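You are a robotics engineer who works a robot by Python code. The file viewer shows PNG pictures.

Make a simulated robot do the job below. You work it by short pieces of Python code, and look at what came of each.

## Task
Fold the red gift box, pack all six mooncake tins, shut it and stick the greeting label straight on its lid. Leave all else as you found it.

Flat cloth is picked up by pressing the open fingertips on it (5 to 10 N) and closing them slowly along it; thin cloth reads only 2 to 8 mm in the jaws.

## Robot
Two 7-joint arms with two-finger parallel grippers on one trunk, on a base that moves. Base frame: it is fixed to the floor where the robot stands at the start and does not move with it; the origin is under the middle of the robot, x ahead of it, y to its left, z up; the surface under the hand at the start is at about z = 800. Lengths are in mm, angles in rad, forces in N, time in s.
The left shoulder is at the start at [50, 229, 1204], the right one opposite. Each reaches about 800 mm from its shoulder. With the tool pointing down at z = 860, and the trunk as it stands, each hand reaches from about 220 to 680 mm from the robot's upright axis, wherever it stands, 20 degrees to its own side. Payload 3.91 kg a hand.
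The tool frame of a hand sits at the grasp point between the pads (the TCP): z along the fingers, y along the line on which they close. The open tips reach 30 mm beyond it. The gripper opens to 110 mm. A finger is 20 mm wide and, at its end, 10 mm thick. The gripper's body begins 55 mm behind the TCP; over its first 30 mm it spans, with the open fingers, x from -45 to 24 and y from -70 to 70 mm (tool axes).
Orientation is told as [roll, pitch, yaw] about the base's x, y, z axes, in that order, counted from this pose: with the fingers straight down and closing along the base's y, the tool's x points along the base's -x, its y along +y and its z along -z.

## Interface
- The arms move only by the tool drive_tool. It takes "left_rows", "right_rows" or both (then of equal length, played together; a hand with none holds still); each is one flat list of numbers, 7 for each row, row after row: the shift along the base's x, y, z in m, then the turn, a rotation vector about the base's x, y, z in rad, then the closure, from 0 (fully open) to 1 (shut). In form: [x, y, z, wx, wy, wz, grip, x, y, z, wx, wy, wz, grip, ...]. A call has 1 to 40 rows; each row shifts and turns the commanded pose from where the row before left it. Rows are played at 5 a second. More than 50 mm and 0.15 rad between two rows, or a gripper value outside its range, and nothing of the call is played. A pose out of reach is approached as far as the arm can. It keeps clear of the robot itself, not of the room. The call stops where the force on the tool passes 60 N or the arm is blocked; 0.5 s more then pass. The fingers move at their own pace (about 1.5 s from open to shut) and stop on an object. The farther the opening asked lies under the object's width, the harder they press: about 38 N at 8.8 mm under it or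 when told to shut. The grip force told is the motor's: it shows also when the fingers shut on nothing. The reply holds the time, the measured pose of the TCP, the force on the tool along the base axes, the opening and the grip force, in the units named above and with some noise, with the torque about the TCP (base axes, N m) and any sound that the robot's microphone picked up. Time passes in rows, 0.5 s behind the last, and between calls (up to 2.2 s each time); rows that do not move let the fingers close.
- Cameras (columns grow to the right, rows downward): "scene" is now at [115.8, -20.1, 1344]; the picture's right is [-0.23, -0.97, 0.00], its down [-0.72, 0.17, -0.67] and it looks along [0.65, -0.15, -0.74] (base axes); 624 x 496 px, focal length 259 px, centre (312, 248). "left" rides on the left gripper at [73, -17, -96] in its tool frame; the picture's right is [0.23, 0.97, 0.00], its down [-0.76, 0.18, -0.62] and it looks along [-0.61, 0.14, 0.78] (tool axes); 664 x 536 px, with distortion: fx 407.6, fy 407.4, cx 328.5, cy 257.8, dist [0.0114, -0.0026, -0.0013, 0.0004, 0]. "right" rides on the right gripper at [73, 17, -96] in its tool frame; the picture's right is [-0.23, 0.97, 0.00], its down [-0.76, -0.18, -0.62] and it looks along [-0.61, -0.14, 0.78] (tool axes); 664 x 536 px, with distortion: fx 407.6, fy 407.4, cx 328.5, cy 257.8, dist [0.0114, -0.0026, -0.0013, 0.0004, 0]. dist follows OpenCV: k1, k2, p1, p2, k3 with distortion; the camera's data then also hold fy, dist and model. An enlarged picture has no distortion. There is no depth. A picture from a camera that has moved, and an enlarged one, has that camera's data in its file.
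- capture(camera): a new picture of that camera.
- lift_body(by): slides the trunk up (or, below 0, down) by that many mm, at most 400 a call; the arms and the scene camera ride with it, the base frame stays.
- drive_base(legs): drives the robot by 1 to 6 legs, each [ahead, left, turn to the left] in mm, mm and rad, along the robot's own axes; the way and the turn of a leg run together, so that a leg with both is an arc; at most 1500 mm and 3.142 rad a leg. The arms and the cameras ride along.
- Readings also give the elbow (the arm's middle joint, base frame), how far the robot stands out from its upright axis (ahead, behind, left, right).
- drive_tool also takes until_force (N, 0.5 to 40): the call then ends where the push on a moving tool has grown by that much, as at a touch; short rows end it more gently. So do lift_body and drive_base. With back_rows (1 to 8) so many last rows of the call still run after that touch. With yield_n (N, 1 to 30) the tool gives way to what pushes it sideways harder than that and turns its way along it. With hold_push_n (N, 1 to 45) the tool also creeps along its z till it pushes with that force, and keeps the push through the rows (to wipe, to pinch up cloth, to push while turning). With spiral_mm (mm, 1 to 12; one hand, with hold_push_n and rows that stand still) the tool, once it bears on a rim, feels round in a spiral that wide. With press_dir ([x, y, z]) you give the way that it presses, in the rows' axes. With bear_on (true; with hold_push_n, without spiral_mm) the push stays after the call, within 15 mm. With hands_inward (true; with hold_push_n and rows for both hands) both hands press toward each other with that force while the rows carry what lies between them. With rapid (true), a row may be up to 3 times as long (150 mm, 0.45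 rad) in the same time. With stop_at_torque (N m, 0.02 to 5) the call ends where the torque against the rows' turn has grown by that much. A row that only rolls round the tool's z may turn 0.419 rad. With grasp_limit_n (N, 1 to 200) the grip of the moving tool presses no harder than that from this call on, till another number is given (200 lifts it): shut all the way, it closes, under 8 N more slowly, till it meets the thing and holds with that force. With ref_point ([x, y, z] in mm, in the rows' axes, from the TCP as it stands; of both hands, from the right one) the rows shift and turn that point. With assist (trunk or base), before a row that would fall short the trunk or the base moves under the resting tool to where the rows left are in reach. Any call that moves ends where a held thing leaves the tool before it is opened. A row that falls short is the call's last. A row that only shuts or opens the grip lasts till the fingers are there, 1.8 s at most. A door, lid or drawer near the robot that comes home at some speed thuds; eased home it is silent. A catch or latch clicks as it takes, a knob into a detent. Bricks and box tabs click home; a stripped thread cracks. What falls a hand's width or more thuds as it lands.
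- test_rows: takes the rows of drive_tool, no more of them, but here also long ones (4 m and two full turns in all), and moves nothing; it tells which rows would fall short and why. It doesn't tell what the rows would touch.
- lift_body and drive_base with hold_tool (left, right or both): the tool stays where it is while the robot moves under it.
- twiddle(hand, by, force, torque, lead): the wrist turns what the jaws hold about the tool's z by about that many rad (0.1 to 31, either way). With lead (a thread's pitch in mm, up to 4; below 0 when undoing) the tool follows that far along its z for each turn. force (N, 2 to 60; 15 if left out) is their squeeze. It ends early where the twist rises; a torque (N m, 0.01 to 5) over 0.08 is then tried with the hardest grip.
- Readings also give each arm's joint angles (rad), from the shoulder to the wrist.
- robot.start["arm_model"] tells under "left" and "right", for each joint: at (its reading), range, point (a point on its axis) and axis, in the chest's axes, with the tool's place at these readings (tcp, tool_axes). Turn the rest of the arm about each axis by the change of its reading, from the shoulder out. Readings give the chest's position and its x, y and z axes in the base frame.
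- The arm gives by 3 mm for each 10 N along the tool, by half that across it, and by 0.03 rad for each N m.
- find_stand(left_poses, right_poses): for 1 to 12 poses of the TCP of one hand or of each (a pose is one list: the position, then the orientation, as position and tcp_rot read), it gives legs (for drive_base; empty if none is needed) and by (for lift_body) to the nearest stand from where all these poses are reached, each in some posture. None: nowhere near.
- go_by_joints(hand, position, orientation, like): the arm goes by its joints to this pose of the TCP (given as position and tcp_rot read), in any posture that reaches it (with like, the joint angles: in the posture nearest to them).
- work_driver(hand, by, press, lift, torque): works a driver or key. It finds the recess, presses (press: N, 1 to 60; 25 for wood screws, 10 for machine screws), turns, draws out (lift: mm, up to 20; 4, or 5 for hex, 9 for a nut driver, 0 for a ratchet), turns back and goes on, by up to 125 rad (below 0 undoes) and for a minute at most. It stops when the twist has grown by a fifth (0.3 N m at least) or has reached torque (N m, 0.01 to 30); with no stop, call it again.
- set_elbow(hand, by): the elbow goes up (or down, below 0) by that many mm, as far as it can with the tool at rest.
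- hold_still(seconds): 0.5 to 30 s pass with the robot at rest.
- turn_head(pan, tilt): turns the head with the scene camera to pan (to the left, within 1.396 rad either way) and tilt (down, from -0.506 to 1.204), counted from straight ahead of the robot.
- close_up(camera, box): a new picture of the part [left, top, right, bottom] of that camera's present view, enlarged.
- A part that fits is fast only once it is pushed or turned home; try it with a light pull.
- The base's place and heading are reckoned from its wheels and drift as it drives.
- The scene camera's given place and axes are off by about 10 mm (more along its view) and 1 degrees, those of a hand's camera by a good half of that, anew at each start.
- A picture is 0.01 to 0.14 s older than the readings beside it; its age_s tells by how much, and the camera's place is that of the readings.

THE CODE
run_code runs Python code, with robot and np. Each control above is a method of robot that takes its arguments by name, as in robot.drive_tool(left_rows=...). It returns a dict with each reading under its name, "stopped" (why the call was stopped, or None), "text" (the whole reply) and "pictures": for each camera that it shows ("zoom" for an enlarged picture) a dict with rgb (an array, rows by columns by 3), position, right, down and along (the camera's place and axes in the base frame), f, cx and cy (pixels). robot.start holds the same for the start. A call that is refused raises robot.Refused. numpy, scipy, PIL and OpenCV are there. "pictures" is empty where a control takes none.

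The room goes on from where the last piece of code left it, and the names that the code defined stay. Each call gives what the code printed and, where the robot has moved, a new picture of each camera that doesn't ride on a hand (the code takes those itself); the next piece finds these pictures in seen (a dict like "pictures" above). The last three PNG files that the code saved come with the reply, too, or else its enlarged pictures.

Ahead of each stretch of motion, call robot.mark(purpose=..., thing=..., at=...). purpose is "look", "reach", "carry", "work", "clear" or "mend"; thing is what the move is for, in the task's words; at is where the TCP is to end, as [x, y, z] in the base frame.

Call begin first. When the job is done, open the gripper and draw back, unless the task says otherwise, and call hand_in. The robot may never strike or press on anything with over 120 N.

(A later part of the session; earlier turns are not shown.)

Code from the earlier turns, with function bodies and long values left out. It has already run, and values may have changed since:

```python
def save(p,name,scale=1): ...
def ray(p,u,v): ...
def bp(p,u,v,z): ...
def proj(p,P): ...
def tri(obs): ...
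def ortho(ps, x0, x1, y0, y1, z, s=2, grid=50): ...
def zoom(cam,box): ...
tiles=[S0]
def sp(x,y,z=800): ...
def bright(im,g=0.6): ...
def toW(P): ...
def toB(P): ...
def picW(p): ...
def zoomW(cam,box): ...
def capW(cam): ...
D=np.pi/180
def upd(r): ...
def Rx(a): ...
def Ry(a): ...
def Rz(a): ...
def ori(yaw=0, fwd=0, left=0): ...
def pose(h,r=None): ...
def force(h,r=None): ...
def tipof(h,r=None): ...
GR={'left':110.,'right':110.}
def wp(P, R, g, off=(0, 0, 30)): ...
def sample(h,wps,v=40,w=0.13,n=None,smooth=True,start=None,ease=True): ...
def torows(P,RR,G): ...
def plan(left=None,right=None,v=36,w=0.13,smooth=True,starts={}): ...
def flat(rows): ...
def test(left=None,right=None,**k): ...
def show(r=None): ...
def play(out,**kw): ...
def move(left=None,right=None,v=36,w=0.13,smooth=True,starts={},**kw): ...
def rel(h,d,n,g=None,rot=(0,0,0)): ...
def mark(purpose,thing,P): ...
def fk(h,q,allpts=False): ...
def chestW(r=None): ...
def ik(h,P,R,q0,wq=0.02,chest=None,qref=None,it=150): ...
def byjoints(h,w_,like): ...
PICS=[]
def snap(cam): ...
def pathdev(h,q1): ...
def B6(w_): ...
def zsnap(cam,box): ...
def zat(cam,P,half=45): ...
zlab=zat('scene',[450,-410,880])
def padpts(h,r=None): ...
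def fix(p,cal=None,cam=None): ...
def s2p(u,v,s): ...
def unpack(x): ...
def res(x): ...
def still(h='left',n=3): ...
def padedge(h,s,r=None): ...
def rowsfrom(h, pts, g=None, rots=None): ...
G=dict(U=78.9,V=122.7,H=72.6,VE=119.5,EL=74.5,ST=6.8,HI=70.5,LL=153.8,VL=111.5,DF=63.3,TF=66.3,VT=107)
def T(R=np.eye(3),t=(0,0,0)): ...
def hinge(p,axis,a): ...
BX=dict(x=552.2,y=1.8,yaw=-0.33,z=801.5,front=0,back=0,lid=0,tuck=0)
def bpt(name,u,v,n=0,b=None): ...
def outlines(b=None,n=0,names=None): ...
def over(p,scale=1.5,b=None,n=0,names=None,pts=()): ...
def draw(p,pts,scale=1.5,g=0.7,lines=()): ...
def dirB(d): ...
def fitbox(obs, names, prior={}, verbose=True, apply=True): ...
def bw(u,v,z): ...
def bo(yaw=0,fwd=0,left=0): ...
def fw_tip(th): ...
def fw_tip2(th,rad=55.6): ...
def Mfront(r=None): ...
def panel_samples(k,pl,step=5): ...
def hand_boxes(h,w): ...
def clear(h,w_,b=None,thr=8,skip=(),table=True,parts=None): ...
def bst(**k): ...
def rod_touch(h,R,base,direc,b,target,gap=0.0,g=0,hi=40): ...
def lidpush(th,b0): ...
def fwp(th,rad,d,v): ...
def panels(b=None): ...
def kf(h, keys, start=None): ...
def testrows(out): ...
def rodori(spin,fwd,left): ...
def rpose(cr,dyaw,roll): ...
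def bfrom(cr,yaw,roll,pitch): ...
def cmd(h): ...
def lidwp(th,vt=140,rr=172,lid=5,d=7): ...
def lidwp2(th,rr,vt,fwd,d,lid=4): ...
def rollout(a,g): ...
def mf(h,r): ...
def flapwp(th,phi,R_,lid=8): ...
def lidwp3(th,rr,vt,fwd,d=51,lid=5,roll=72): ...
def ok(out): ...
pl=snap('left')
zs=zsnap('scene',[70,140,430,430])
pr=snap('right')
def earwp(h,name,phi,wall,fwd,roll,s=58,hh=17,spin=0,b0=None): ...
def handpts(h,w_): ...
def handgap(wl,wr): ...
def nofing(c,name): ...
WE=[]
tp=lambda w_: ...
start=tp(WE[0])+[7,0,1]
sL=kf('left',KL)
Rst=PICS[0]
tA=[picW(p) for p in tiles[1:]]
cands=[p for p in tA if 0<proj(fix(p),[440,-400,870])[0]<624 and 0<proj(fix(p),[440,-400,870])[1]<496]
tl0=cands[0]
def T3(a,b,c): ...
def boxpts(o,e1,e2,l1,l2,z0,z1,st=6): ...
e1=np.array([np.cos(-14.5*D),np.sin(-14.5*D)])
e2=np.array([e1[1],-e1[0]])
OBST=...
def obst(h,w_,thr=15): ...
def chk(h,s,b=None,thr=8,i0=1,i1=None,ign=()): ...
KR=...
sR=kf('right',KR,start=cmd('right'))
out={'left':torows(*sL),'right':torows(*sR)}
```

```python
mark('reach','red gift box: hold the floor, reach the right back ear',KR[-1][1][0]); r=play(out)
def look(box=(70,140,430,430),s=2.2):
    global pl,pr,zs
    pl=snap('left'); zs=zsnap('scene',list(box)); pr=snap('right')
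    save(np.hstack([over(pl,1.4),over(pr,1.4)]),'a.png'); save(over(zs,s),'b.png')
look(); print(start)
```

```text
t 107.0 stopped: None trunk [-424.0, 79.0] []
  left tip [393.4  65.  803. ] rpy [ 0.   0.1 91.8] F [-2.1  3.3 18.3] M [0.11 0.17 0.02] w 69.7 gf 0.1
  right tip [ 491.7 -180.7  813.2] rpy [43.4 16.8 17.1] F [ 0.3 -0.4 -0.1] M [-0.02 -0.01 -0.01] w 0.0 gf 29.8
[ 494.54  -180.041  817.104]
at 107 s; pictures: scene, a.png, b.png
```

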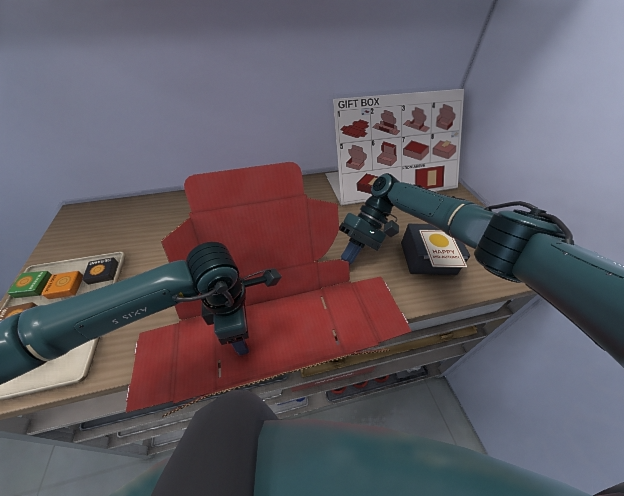

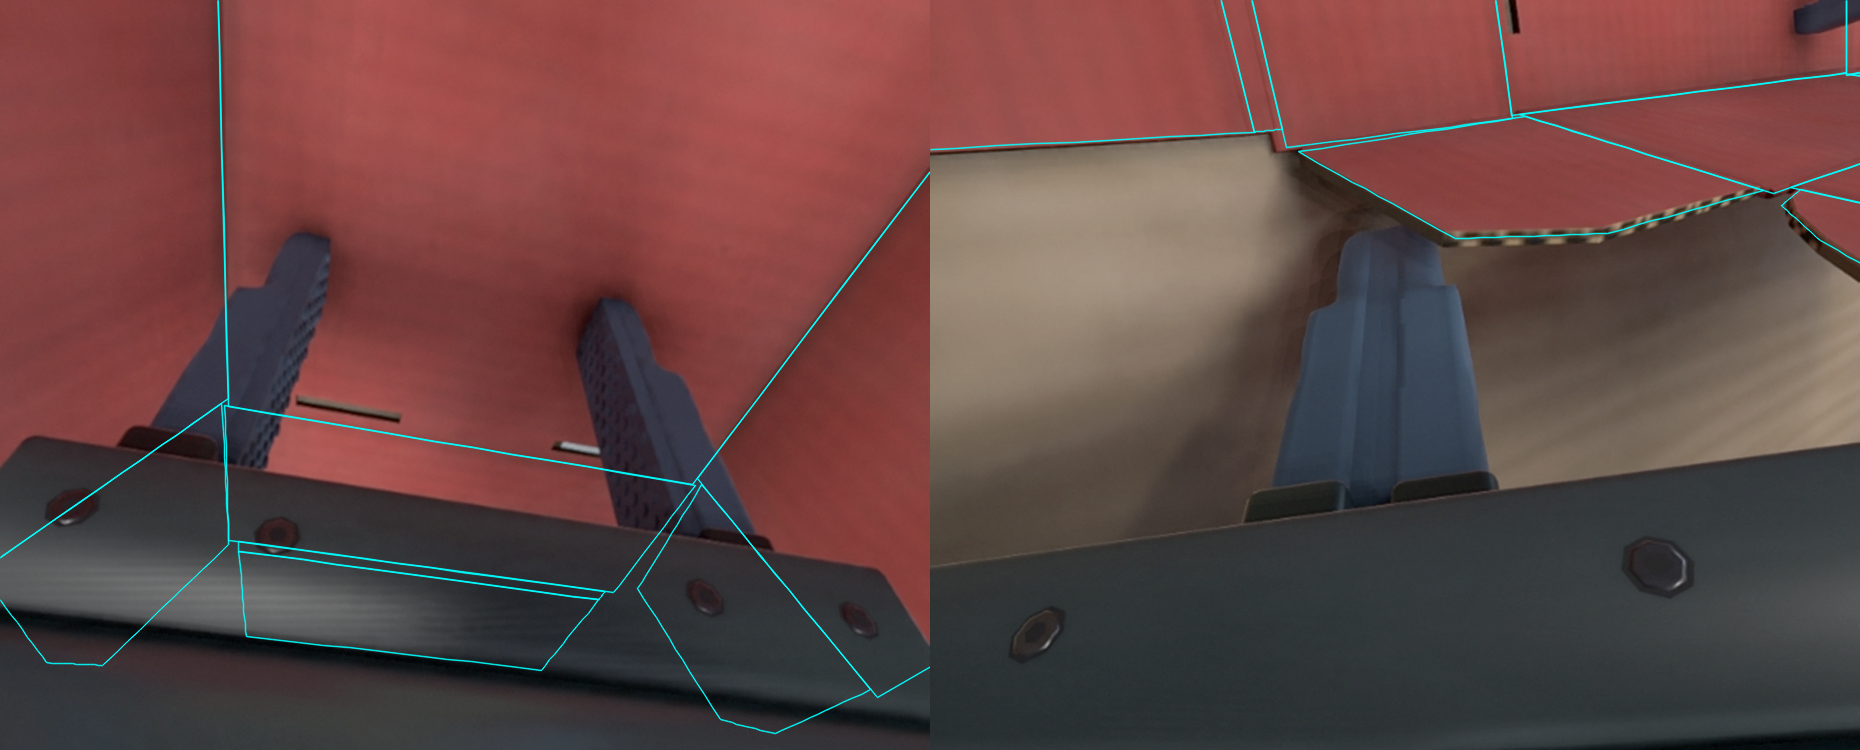

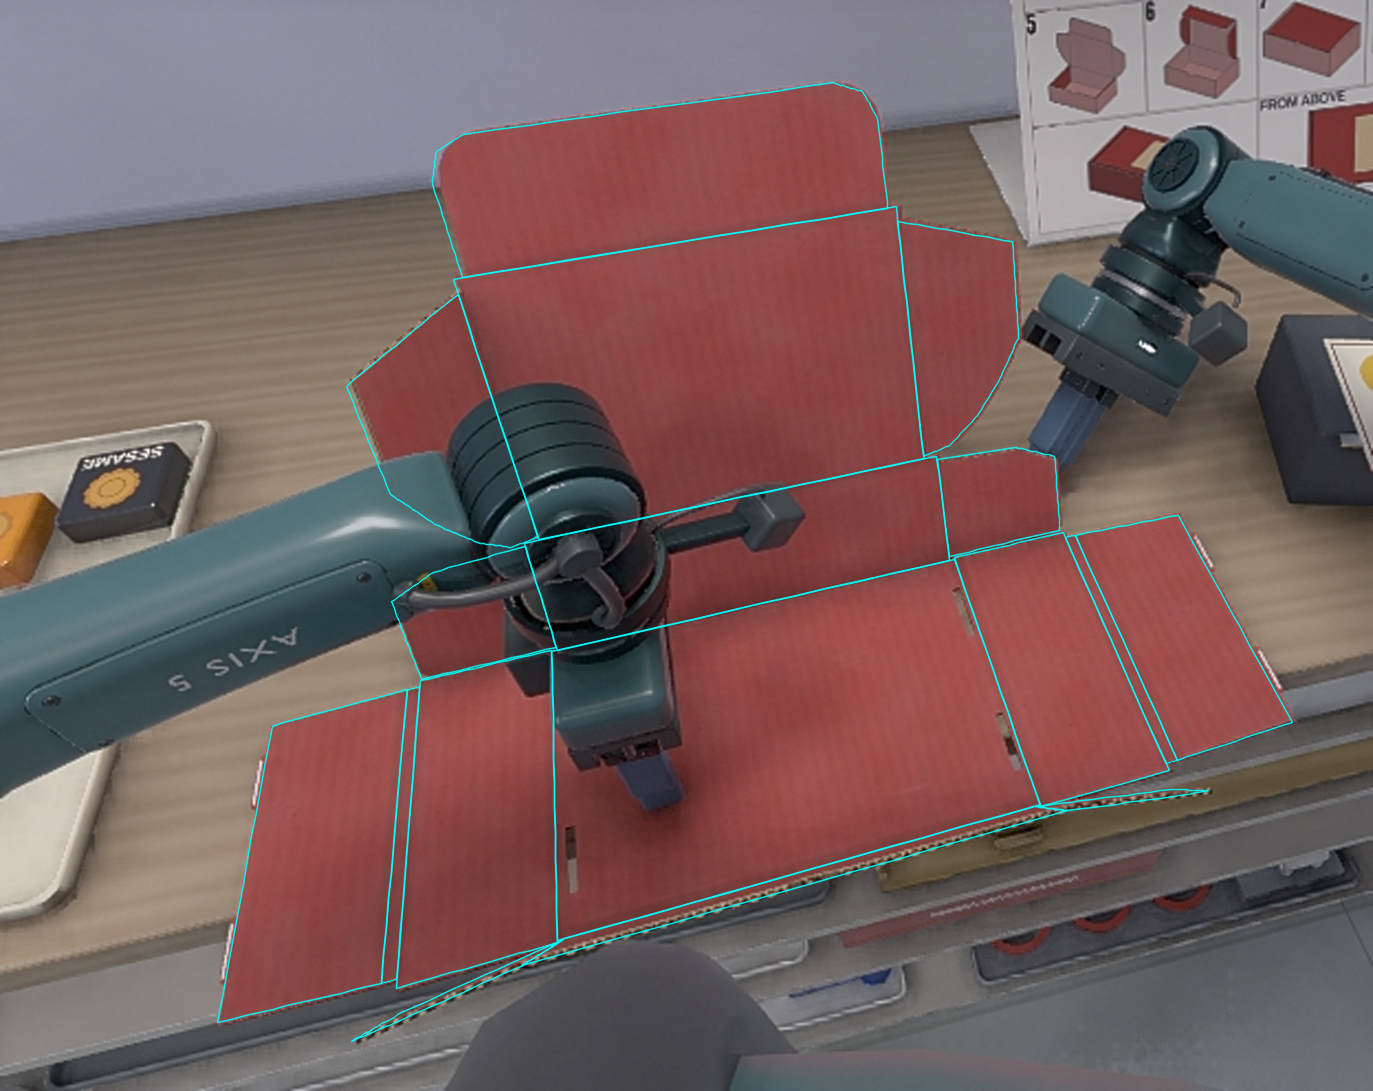

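```python
GR['right']=0
s_=sample('right',WE[1:6],v=12); print([obst('right',(s_[0][i],s_[1][i],0)) for i in range(0,len(s_[0]),2)])
out={'right':torows(*s_)+rel('right',[0,0,0],2)}; testrows(out)
mark('work','red gift box: fold the right back ear in',WE[5][0]); r=play(out)
BX.update(ebR=120,back=63); look()
```

```text
[[], [], [], [], [], [], []]
right 15 rows; max step 12.1 0.063
every row is in reach
t 110.3 stopped: None trunk [-424.0, 79.0] ['left_mean force: [-1.3, 4.35, 18.43]', 'right_mean force: [-0.39, -0.49, 0.26]']
  left tip [393.4  64.9 803.1] rpy [ 0.   0.1 91.8] F [-2.3  2.9 18.1] M [0.11 0.18 0.03] w 69.7 gf 0.0
  right tip [ 425.  -100.   844.6] rpy [40.6 -8.9 -6. ] F [ 0.  -0.9  0.9] M [ 0.02 -0.03  0.01] w 0.0 gf 29.1
at 110 s; pictures: scene, a.png, b.png
```

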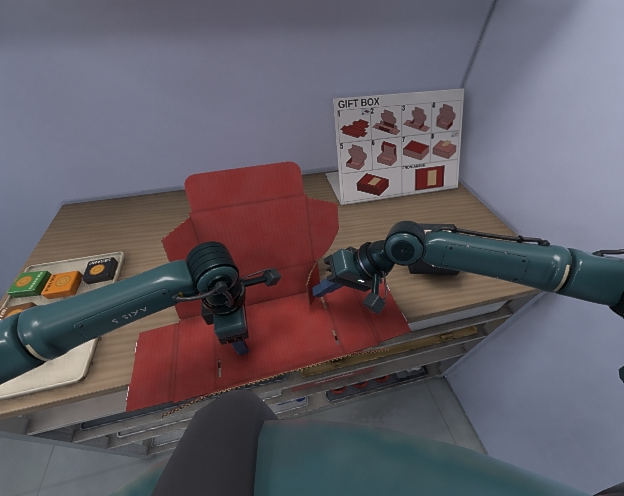

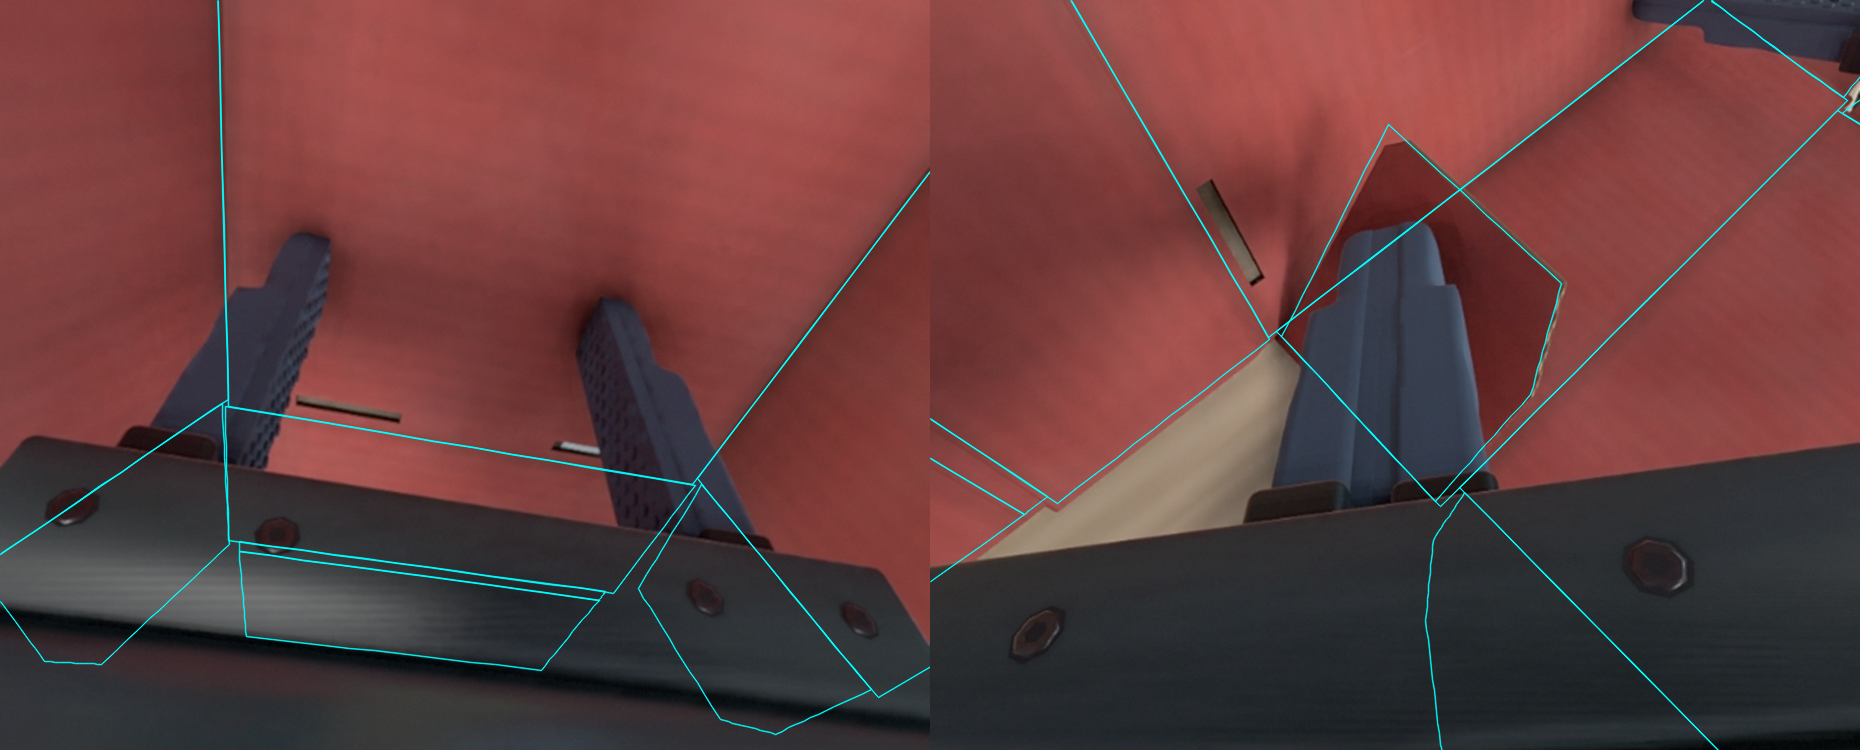

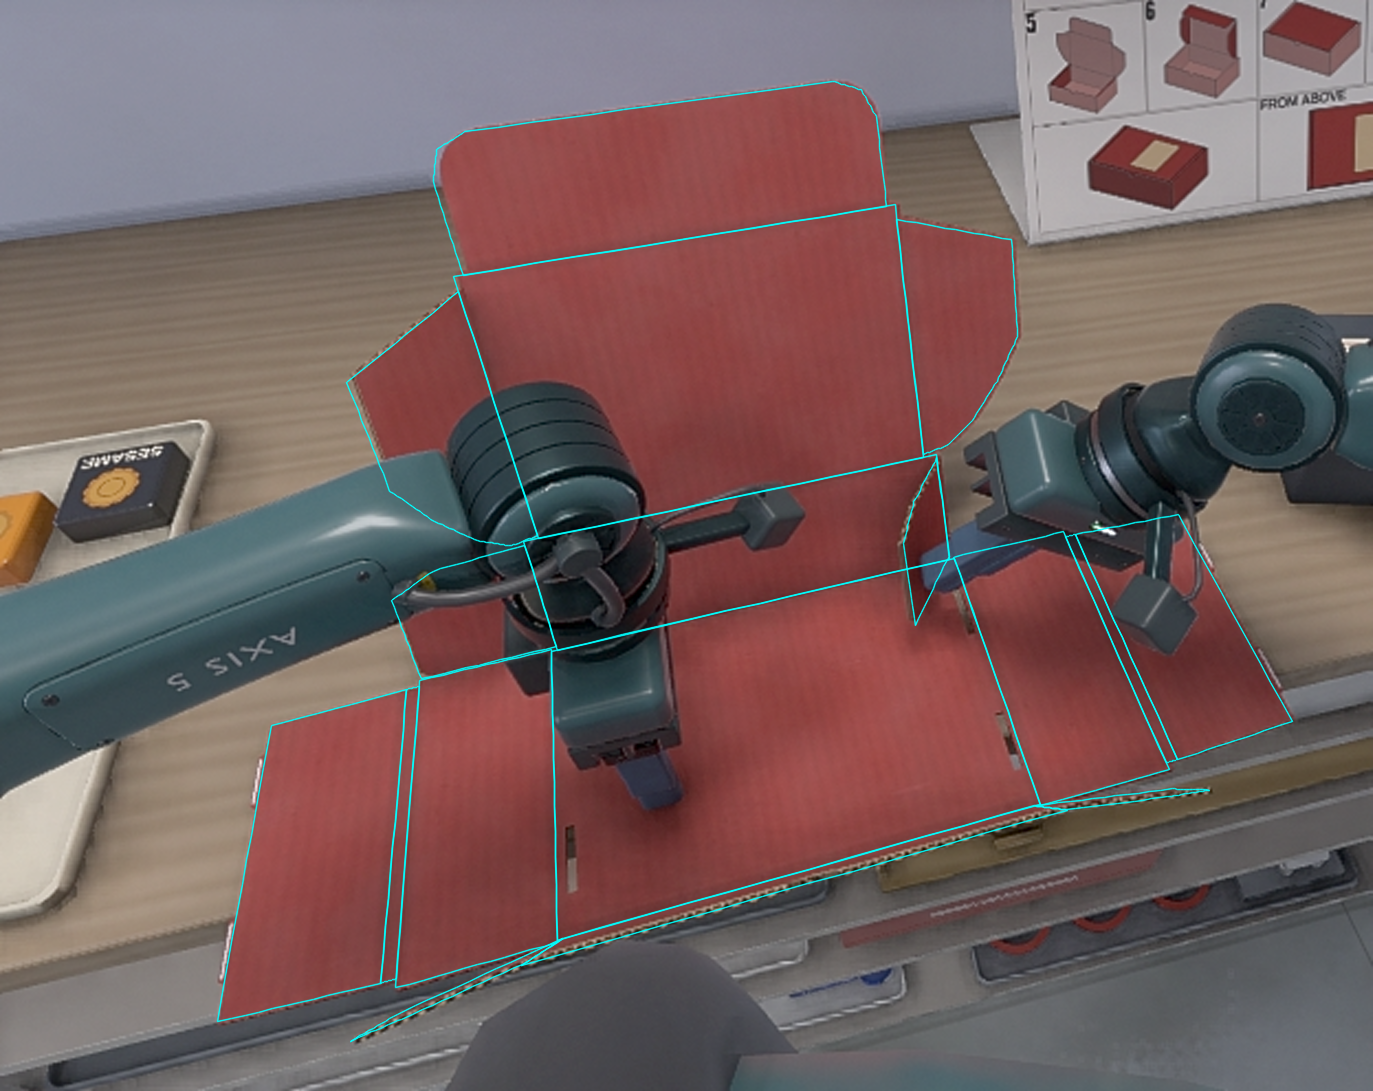

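```python
W2=[earwp('right','ebR',phi,63,fw,ro,s,hh)[0] for phi,fw,ro,s,hh in ((138,15,38,55,20),(153,18,38,55,20))]
out=plan(right=W2,v=9); out['right']+=rel('right',[0,0,0],3); testrows(out)
mark('work','red gift box: crease the right back ear',W2[-1][0]); r=play(out)
BX.update(ebR=153); look()
```

```text
right 7 rows; max step 8.6 0.031
every row is in reach
t 112.3 stopped: None trunk [-424.0, 79.0] ['left_mean force: [-1.31, 4.12, 18.17]', 'right_mean force: [-0.23, -0.08, 0.3]']
  left tip [393.4  64.9 803.1] rpy [ 0.   0.1 91.8] F [-2.8  3.7 17.8] M [ 0.12  0.19 -0.02] w 69.7 gf 0.0
  right tip [441.1 -74.2 833.3] rpy [ 40.  -14.2  -9.8] F [-0.4 -0.3  0. ] M [ 0.02 -0.03 -0.03] w 0.0 gf 29.6
at 112 s; pictures: scene, a.png, b.png
```

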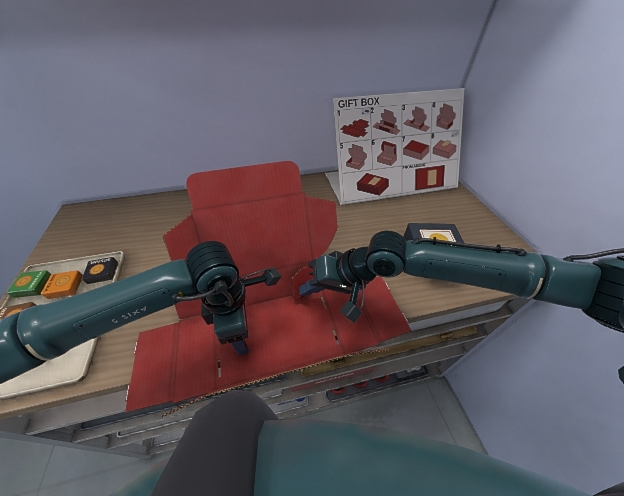

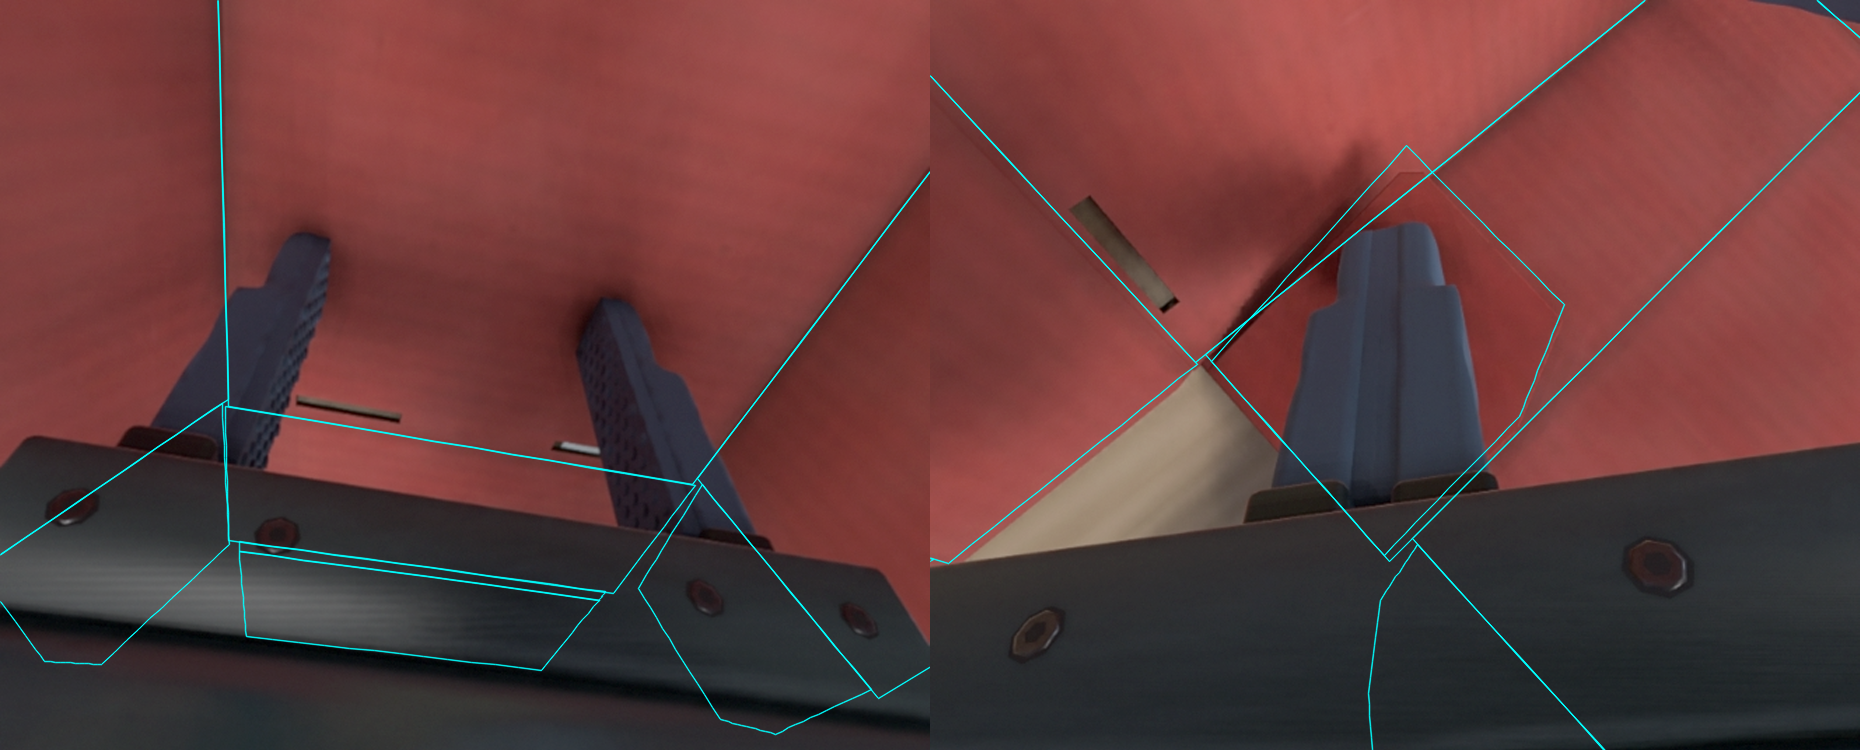

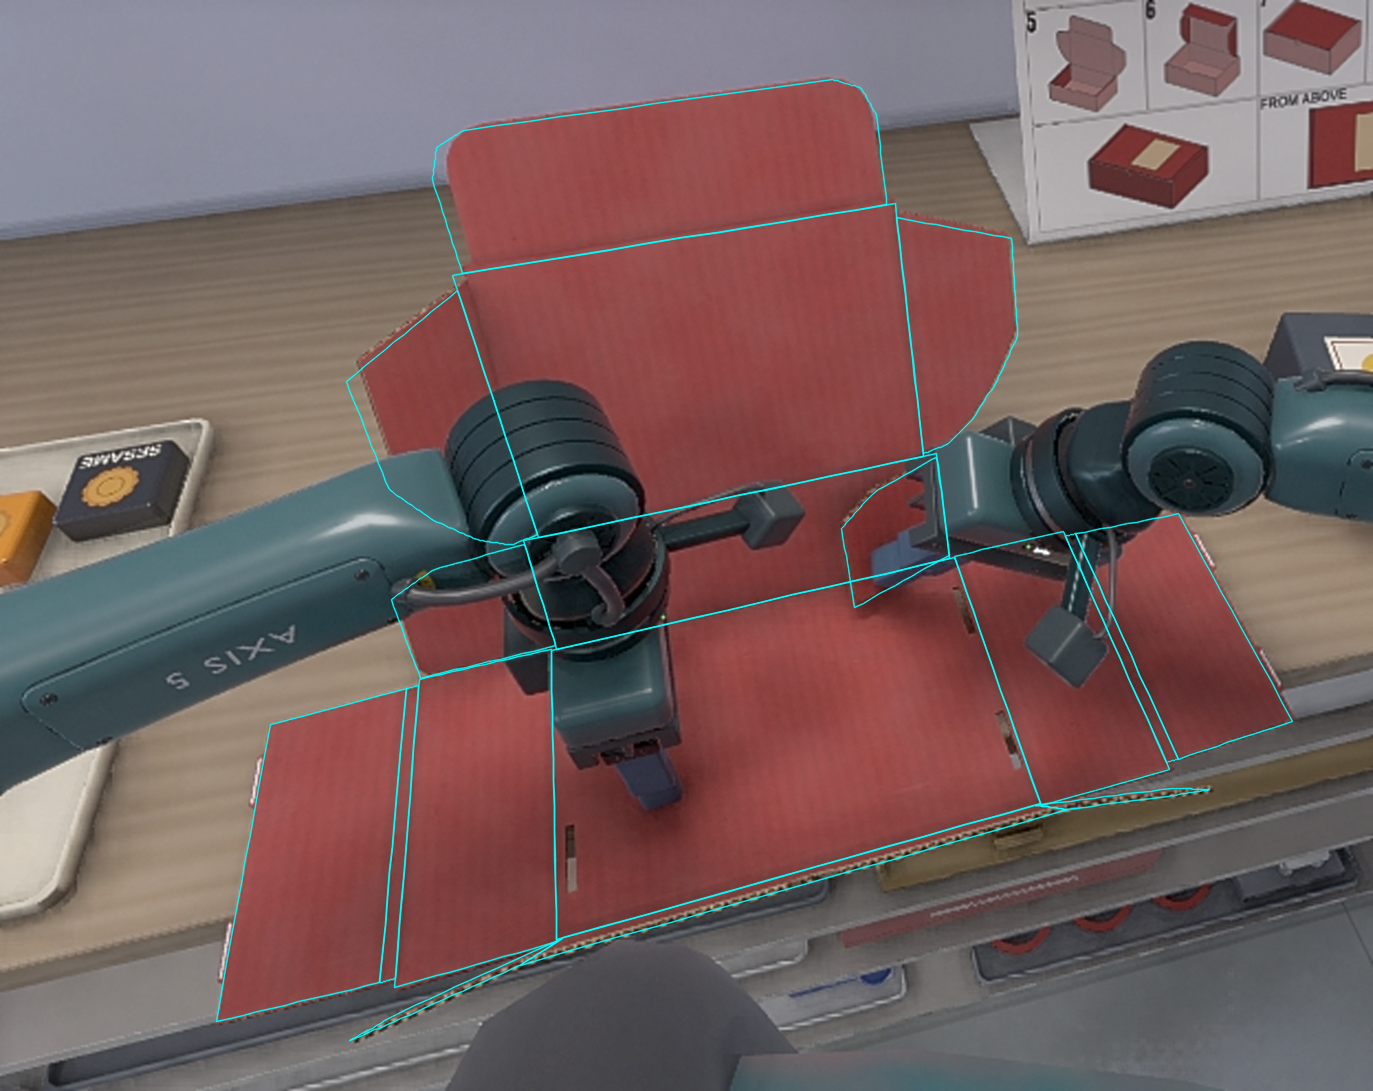

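```python
W2=[earwp('right','ebR',phi,61,fw,ro,s,hh)[0] for phi,fw,ro,s,hh in ((130,15,39,56,20),(105,14,40,57,20),(80,15,40,58,20),(58,18,38,59,20))]
out=plan(right=W2,v=16); testrows(out)
mark('clear','red gift box: let the right back ear settle',W2[-1][0]); r=play(out)
BX.update(ebR=80,back=60); look()
```

```text
right 7 rows; max step 14.6 0.038
every row is in reach
t 114.1 stopped: None trunk [-424.0, 79.0] []
  left tip [393.4  64.8 803.1] rpy [ 0.   0.1 91.8] F [-2.3  2.9 17.5] M [0.13 0.18 0.02] w 69.7 gf 0.1
  right tip [ 435.7 -161.5  838.5] rpy [ 39.1 -14.3  -9.5] F [-0.3  0.4 -0.3] M [ 0.01 -0.01  0.02] w 0.0 gf 29.4
at 114 s; pictures: scene, a.png, b.png
```

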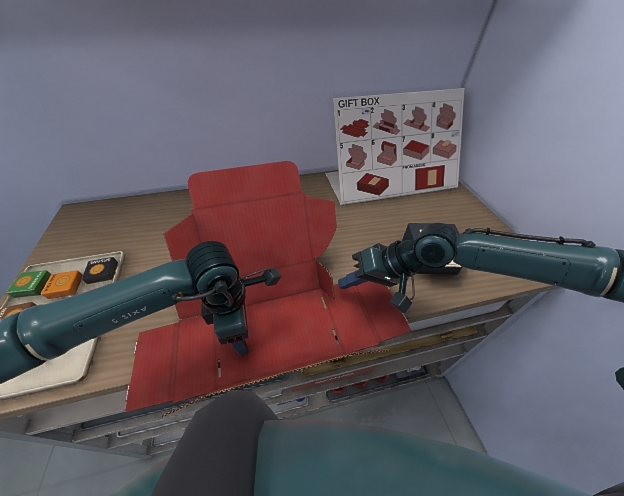

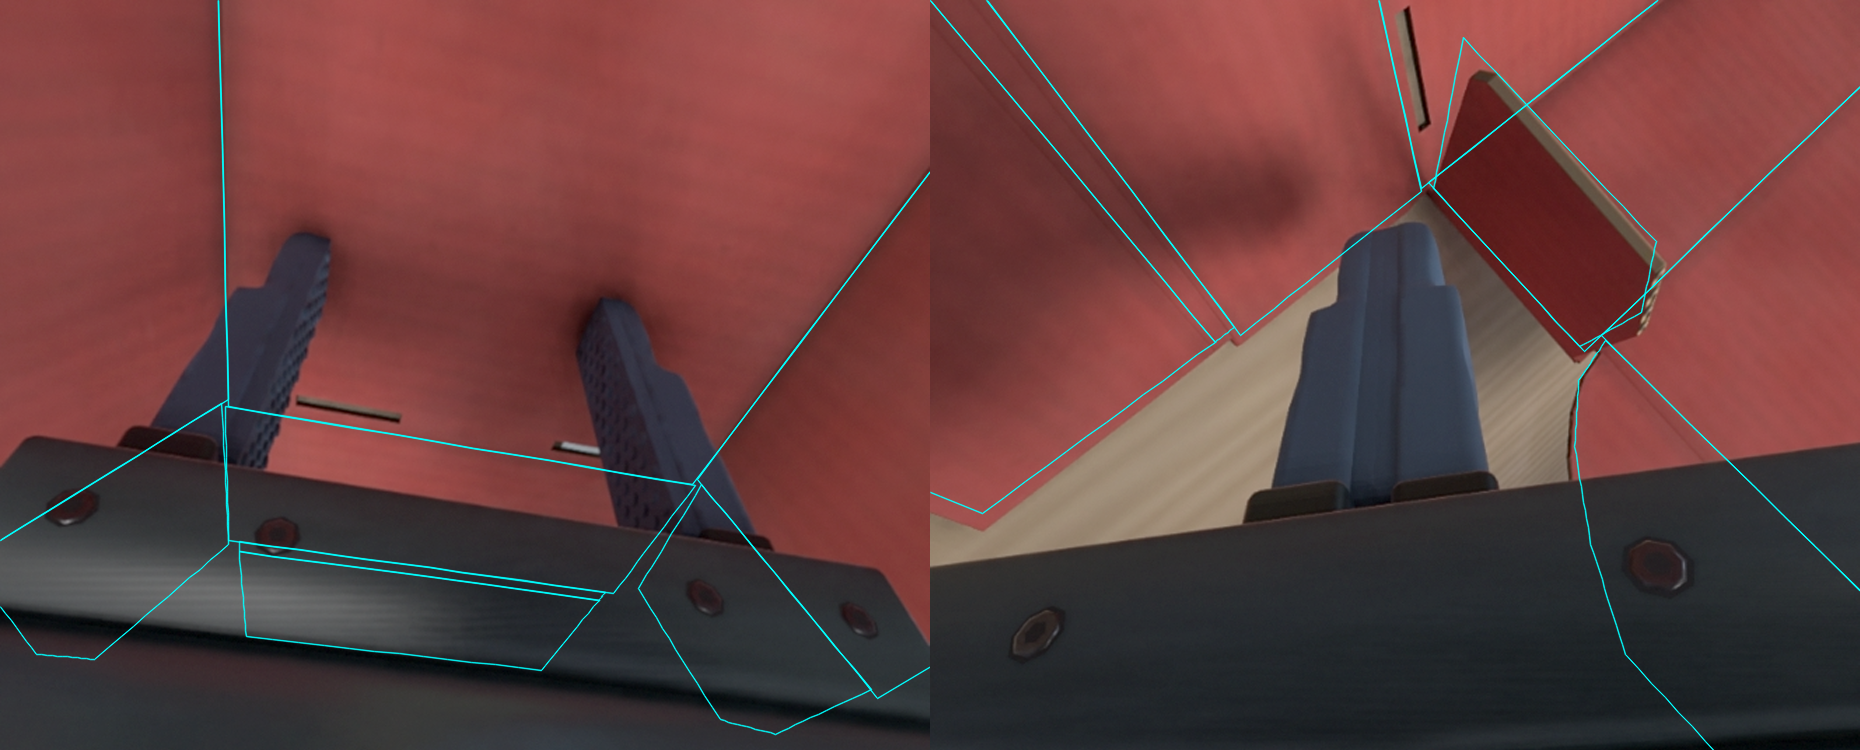

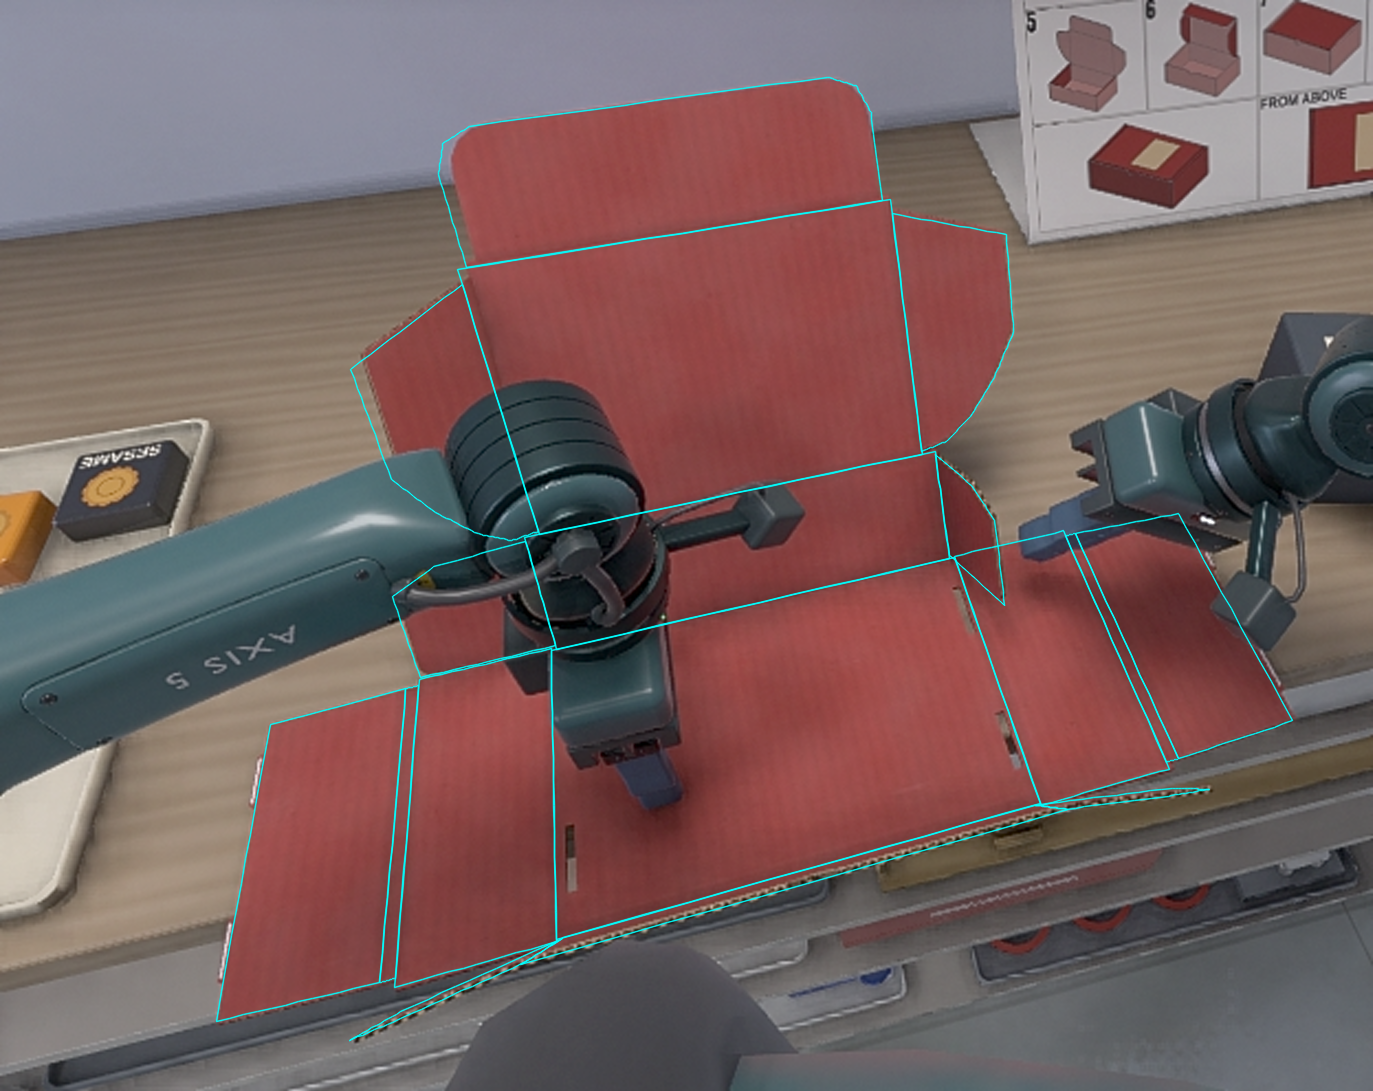

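```python
print(BX)
for h in ['left','right']:
    P,Rm=pose(h); print(h,np.round(P,1),np.round(tipof(h),1) if True else '', GR)
```

```text
{'x': 378.66, 'y': -1.87, 'yaw': 1.65, 'z': 801.5, 'front': 67.83, 'back': 60, 'lid': 4.68, 'tuck': 0, 'efL': -8.79, 'ebL': 1.0, 'oL': 0, 'sL': 0, 'iL': 0, 'dL': 40.37, 'efR': -7.82, 'ebR': 80, 'oR': 0, 'sR': 0, 'iR': 0, 'dR': 0, 'roll': 0, 'pitch': 0}
left [393.4  64.8 833.1] [393.4  64.8 803.1] {'left': 70.0, 'right': 0.0}
right [ 426.9 -179.2  861.1] [ 435.7 -161.5  838.5] {'left': 70.0, 'right': 0.0}
at 114 s; pictures: none, as the robot has not moved
```

```python
look()
print(G)
```

```text
{'U': 78.9, 'V': 122.7, 'H': 72.6, 'VE': 119.5, 'EL': 74.5, 'ST': 6.8, 'HI': 70.5, 'LL': 153.8, 'VL': 111.5, 'DF': 63.3, 'TF': 66.3, 'VT': 107}
at 114 s; pictures: a.png, b.png
```

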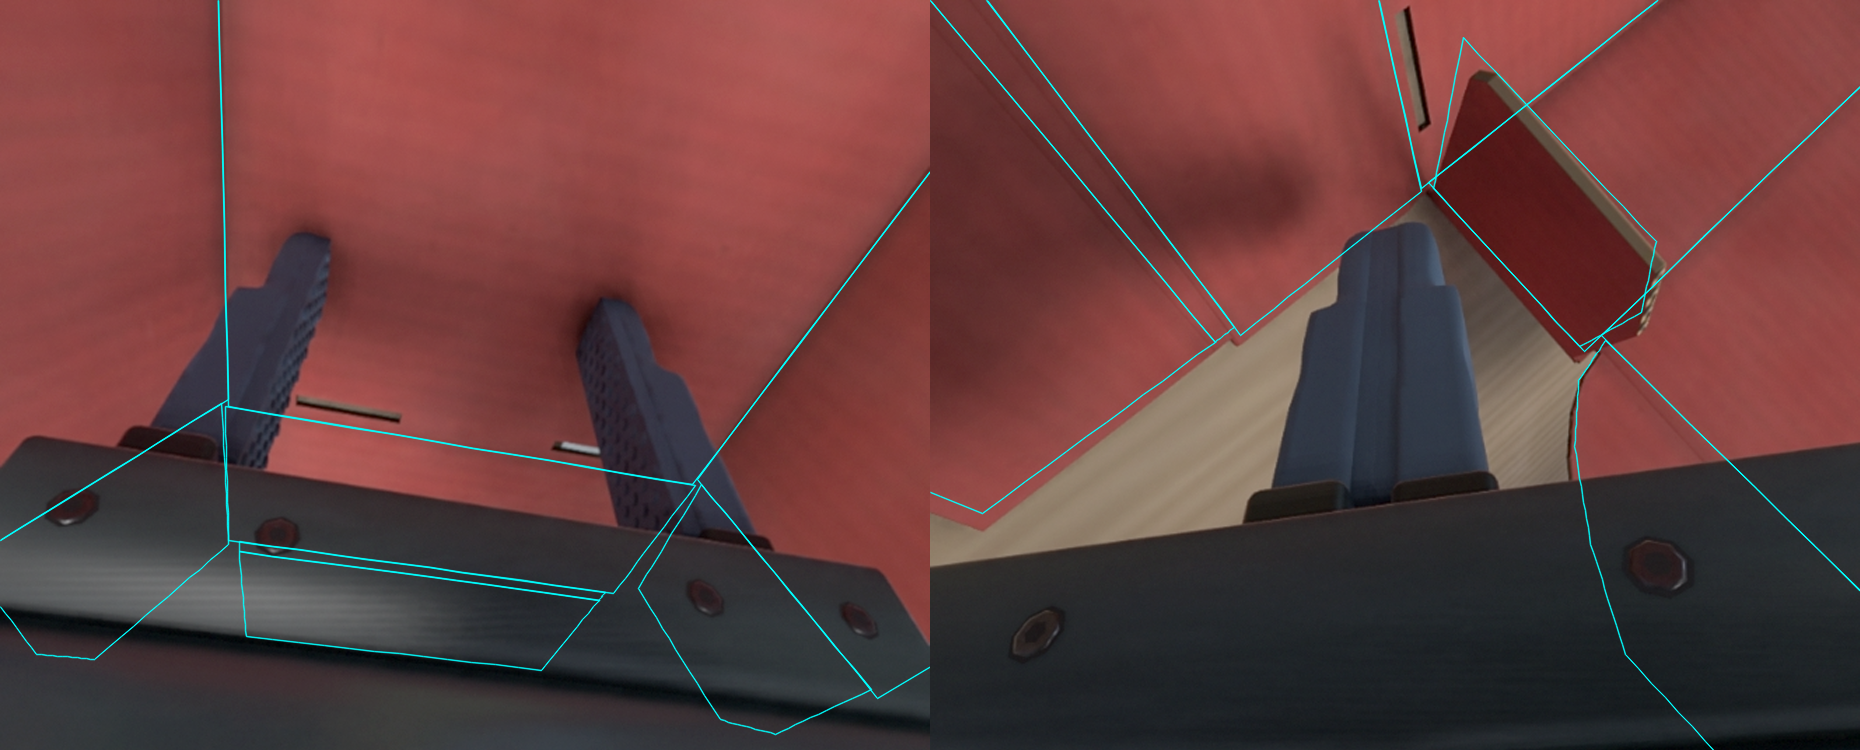

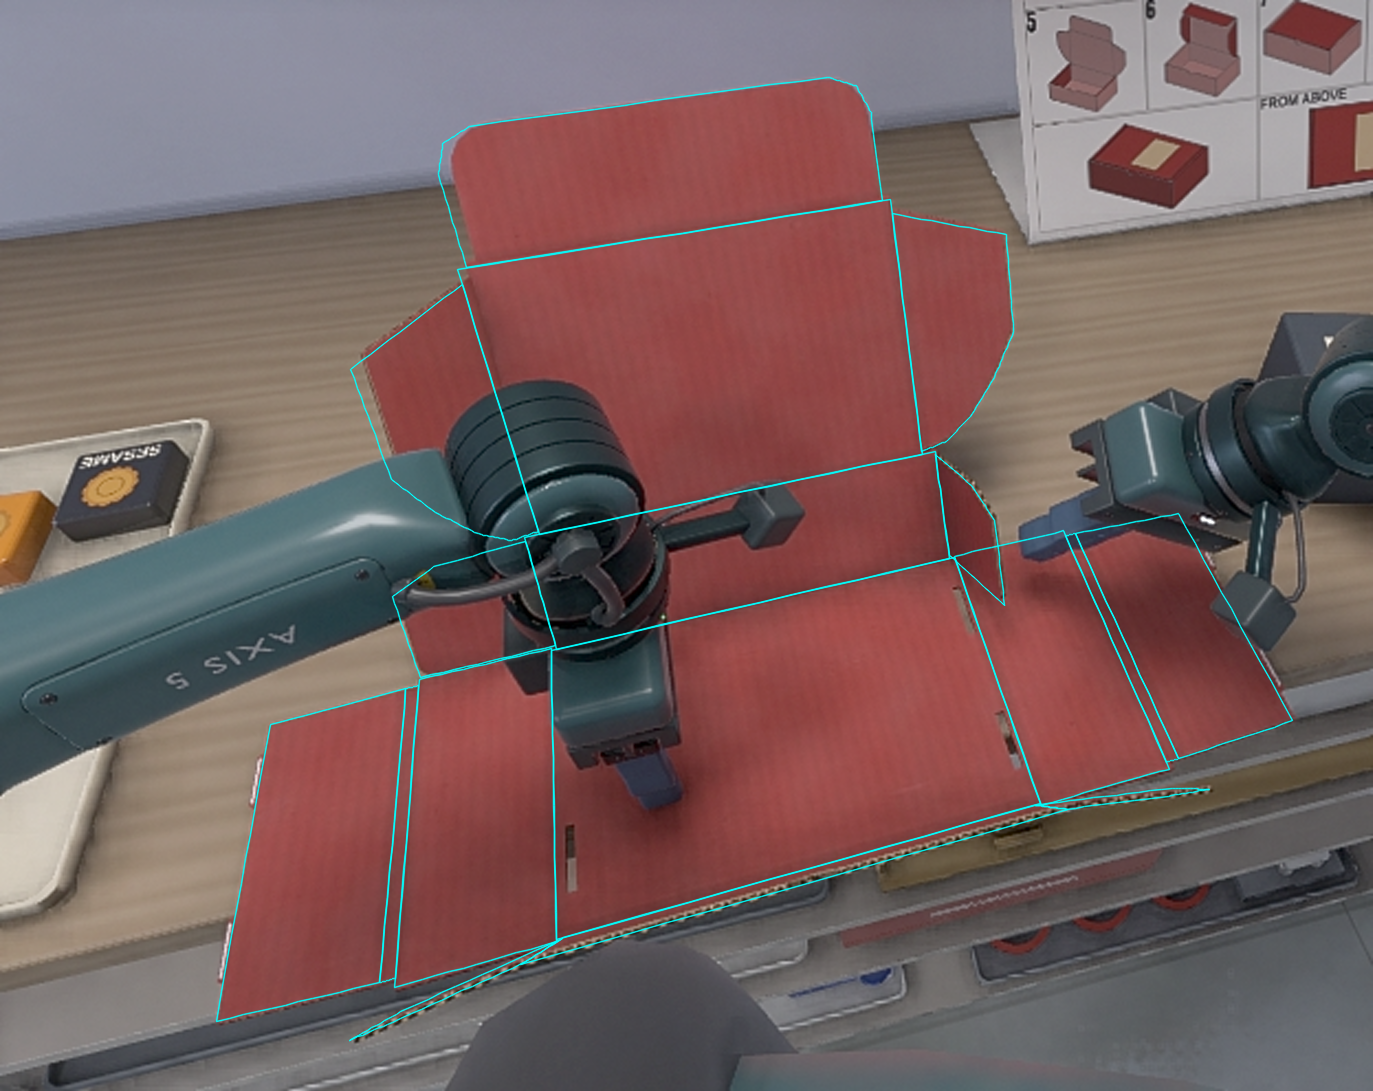

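```python
keys=[(-9,68,35,35,60),(15,74,30,36,58),(45,76,22,38,58),(70,75,12,40,58),(95,73,2,40,58),(120,70,-6,38,58),(140,68,-12,36,58),(152,68,-14,35,55)]
WP=[]
for phi,wall,fwd,roll,s in keys:
    w_,b_=earwp('right','efR',phi,wall,fwd,roll,s=s,hh=23)
    WP.append((w_,b_)); print(phi,np.round(tp(w_),1),[c for c in clear('right',w_,b_,thr=8)+obst('right',w_) if not(c[1]=='efR' and c[0][:3]in('tip','fin'))], 'gap',handgap((pose('left')[0],pose('left')[1],70),w_))
```

```text
-9 [ 277.2 -181.9  815.1] [] gap 200.0
15 [ 302.3 -182.7  824.7] [] gap 181.0
45 [ 331.4 -171.5  831.9] [] gap 152.0
70 [ 347.7 -150.7  837. ] [] gap 123.0
95 [ 352.6 -126.3  840.6] [] gap 92.0
120 [ 346.1 -101.   841.8] [] gap 60.0
140 [334.1 -83.8 839.2] [] gap 40.0
152 [324.1 -78.3 835.2] [] gap 38.0
at 114 s; pictures: none, as the robot has not moved
```

```python
Rb=Rz(BX['yaw'])
a1=wp((350,-208,834),Rb@rodori(0,27,36),0)
a2=wp((285,-217,823),Rb@rodori(0,33,35),0)
a3=wp((264,-200,816),Rb@rodori(0,35,35),0)
k=[(3,a1),(5,a2),(7,a3),(9,WP[0][0]),(12,WP[1][0]),(14,WP[2][0]),(16,WP[3][0]),(18,WP[4][0]),(20,WP[5][0]),(22,WP[6][0]),(24,WP[7][0])]
s=kf('right',k); chk('right',s,i1=10)
# retreat: back out along the arc a little, then outwards
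b_=bst(efR=80,front=68)
e1=wp(tp(WP[5][0])+np.array([8,-6,0]),WP[5][0][1],0)
e2=wp(tp(WP[3][0])+np.array([-4,-22,0]),Rb@rodori(0,12,40),0)
k2=k+[(26,e1),(29,e2)]
s=kf('right',k2); out={'right':torows(*s)}; testrows(out)
print(np.round(s[0]+30*s[1][:,:,2],1))
```

```text
right 6 [('tip+', 'efR', 7.7)]
   right 9 [('tip+', 'efR', 1.0), ('fin+', 'efR', 5.3), ('tip-', 'efR', 2.4), ('fin-', 'efR', 6.6)]
right 29 rows; max step 38.5 0.105
every row is in reach
[[ 435.7 -161.5  838.5]
 [ 408.6 -181.9  838. ]
 [ 380.  -197.9  836.3]
 [ 350.  -208.   834. ]
 [ 313.7 -214.   828.9]
 [ 285.  -217.   823. ]
 [ 270.4 -210.7  818.5]
 [ 264.  -200.   816. ]
 [ 268.7 -188.7  815.4]
 [ 277.2 -181.9  815.1]
 [ 284.3 -182.   816.7]
 [ 292.3 -182.5  820.6]
 [ 302.3 -182.7  824.7]
 [ 316.6 -178.6  828.3]
 [ 331.4 -171.5  831.9]
 [ 341.1 -162.1  834.6]
 [ 347.7 -150.7  837. ]
 [ 351.9 -138.9  839. ]
 [ 352.6 -126.3  840.6]
 [ 349.8 -113.1  841.5]
 [ 346.1 -101.   841.8]
 [ 340.7  -90.8  840.9]
 [ 334.1  -83.8  839.2]
 [ 328.   -79.9  836.9]
 [ 324.1  -78.3  835.2]
 [ 339.1  -88.1  838.5]
 [ 354.1 -107.   841.8]
 [ 356.2 -125.8  841.5]
 [ 353.9 -147.8  840.1]
 [ 343.7 -172.7  837. ]]
at 114 s; pictures: scene
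```

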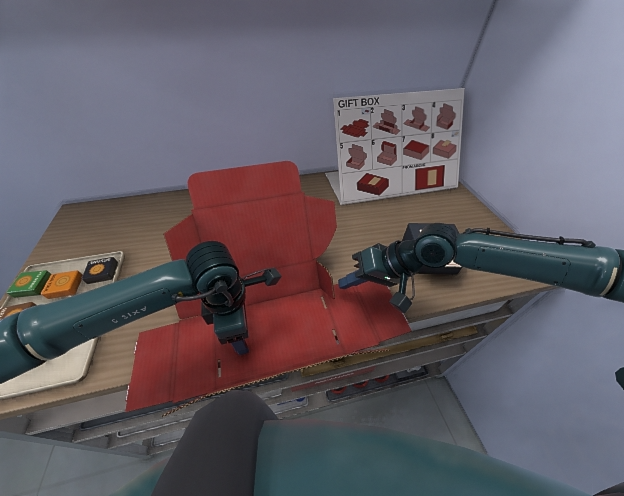

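```python
rows=out['right']
mark('reach','red gift box: right front ear',tp(WP[0][0])); r=play({'right':rows[:9]})
mark('work','red gift box: fold right front ear in',tp(WP[7][0])); r=play({'right':rows[9:24]})
BX['efR']=152; look()
```

```text
t 116.5 stopped: None trunk [-424.0, 79.0] []
  left tip [393.4  64.8 803.1] rpy [ 0.   0.1 91.8] F [-2.3  3.3 18.2] M [0.1  0.18 0.  ] w 69.7 gf 0.1
  right tip [ 276.8 -183.1  815.2] rpy [ 40.4 -28.  -20.6] F [-0.1  0.7 -0.3] M [ 0.03 -0.01  0.  ] w 0.0 gf 29.0
t 119.8 stopped: None trunk [-424.0, 79.0] []
  left tip [393.6  64.6 803.1] rpy [ 0.   0.2 91.8] F [-2.7  3.6 18. ] M [0.09 0.16 0.05] w 69.7 gf 0.0
  right tip [324.6 -77.4 834.6] rpy [35.4 11.3  9.4] F [ 0.4 -0.5  1.5] M [ 0.03 -0.01  0.04] w 0.0 gf 29.3
at 120 s; pictures: scene, a.png, b.png
```

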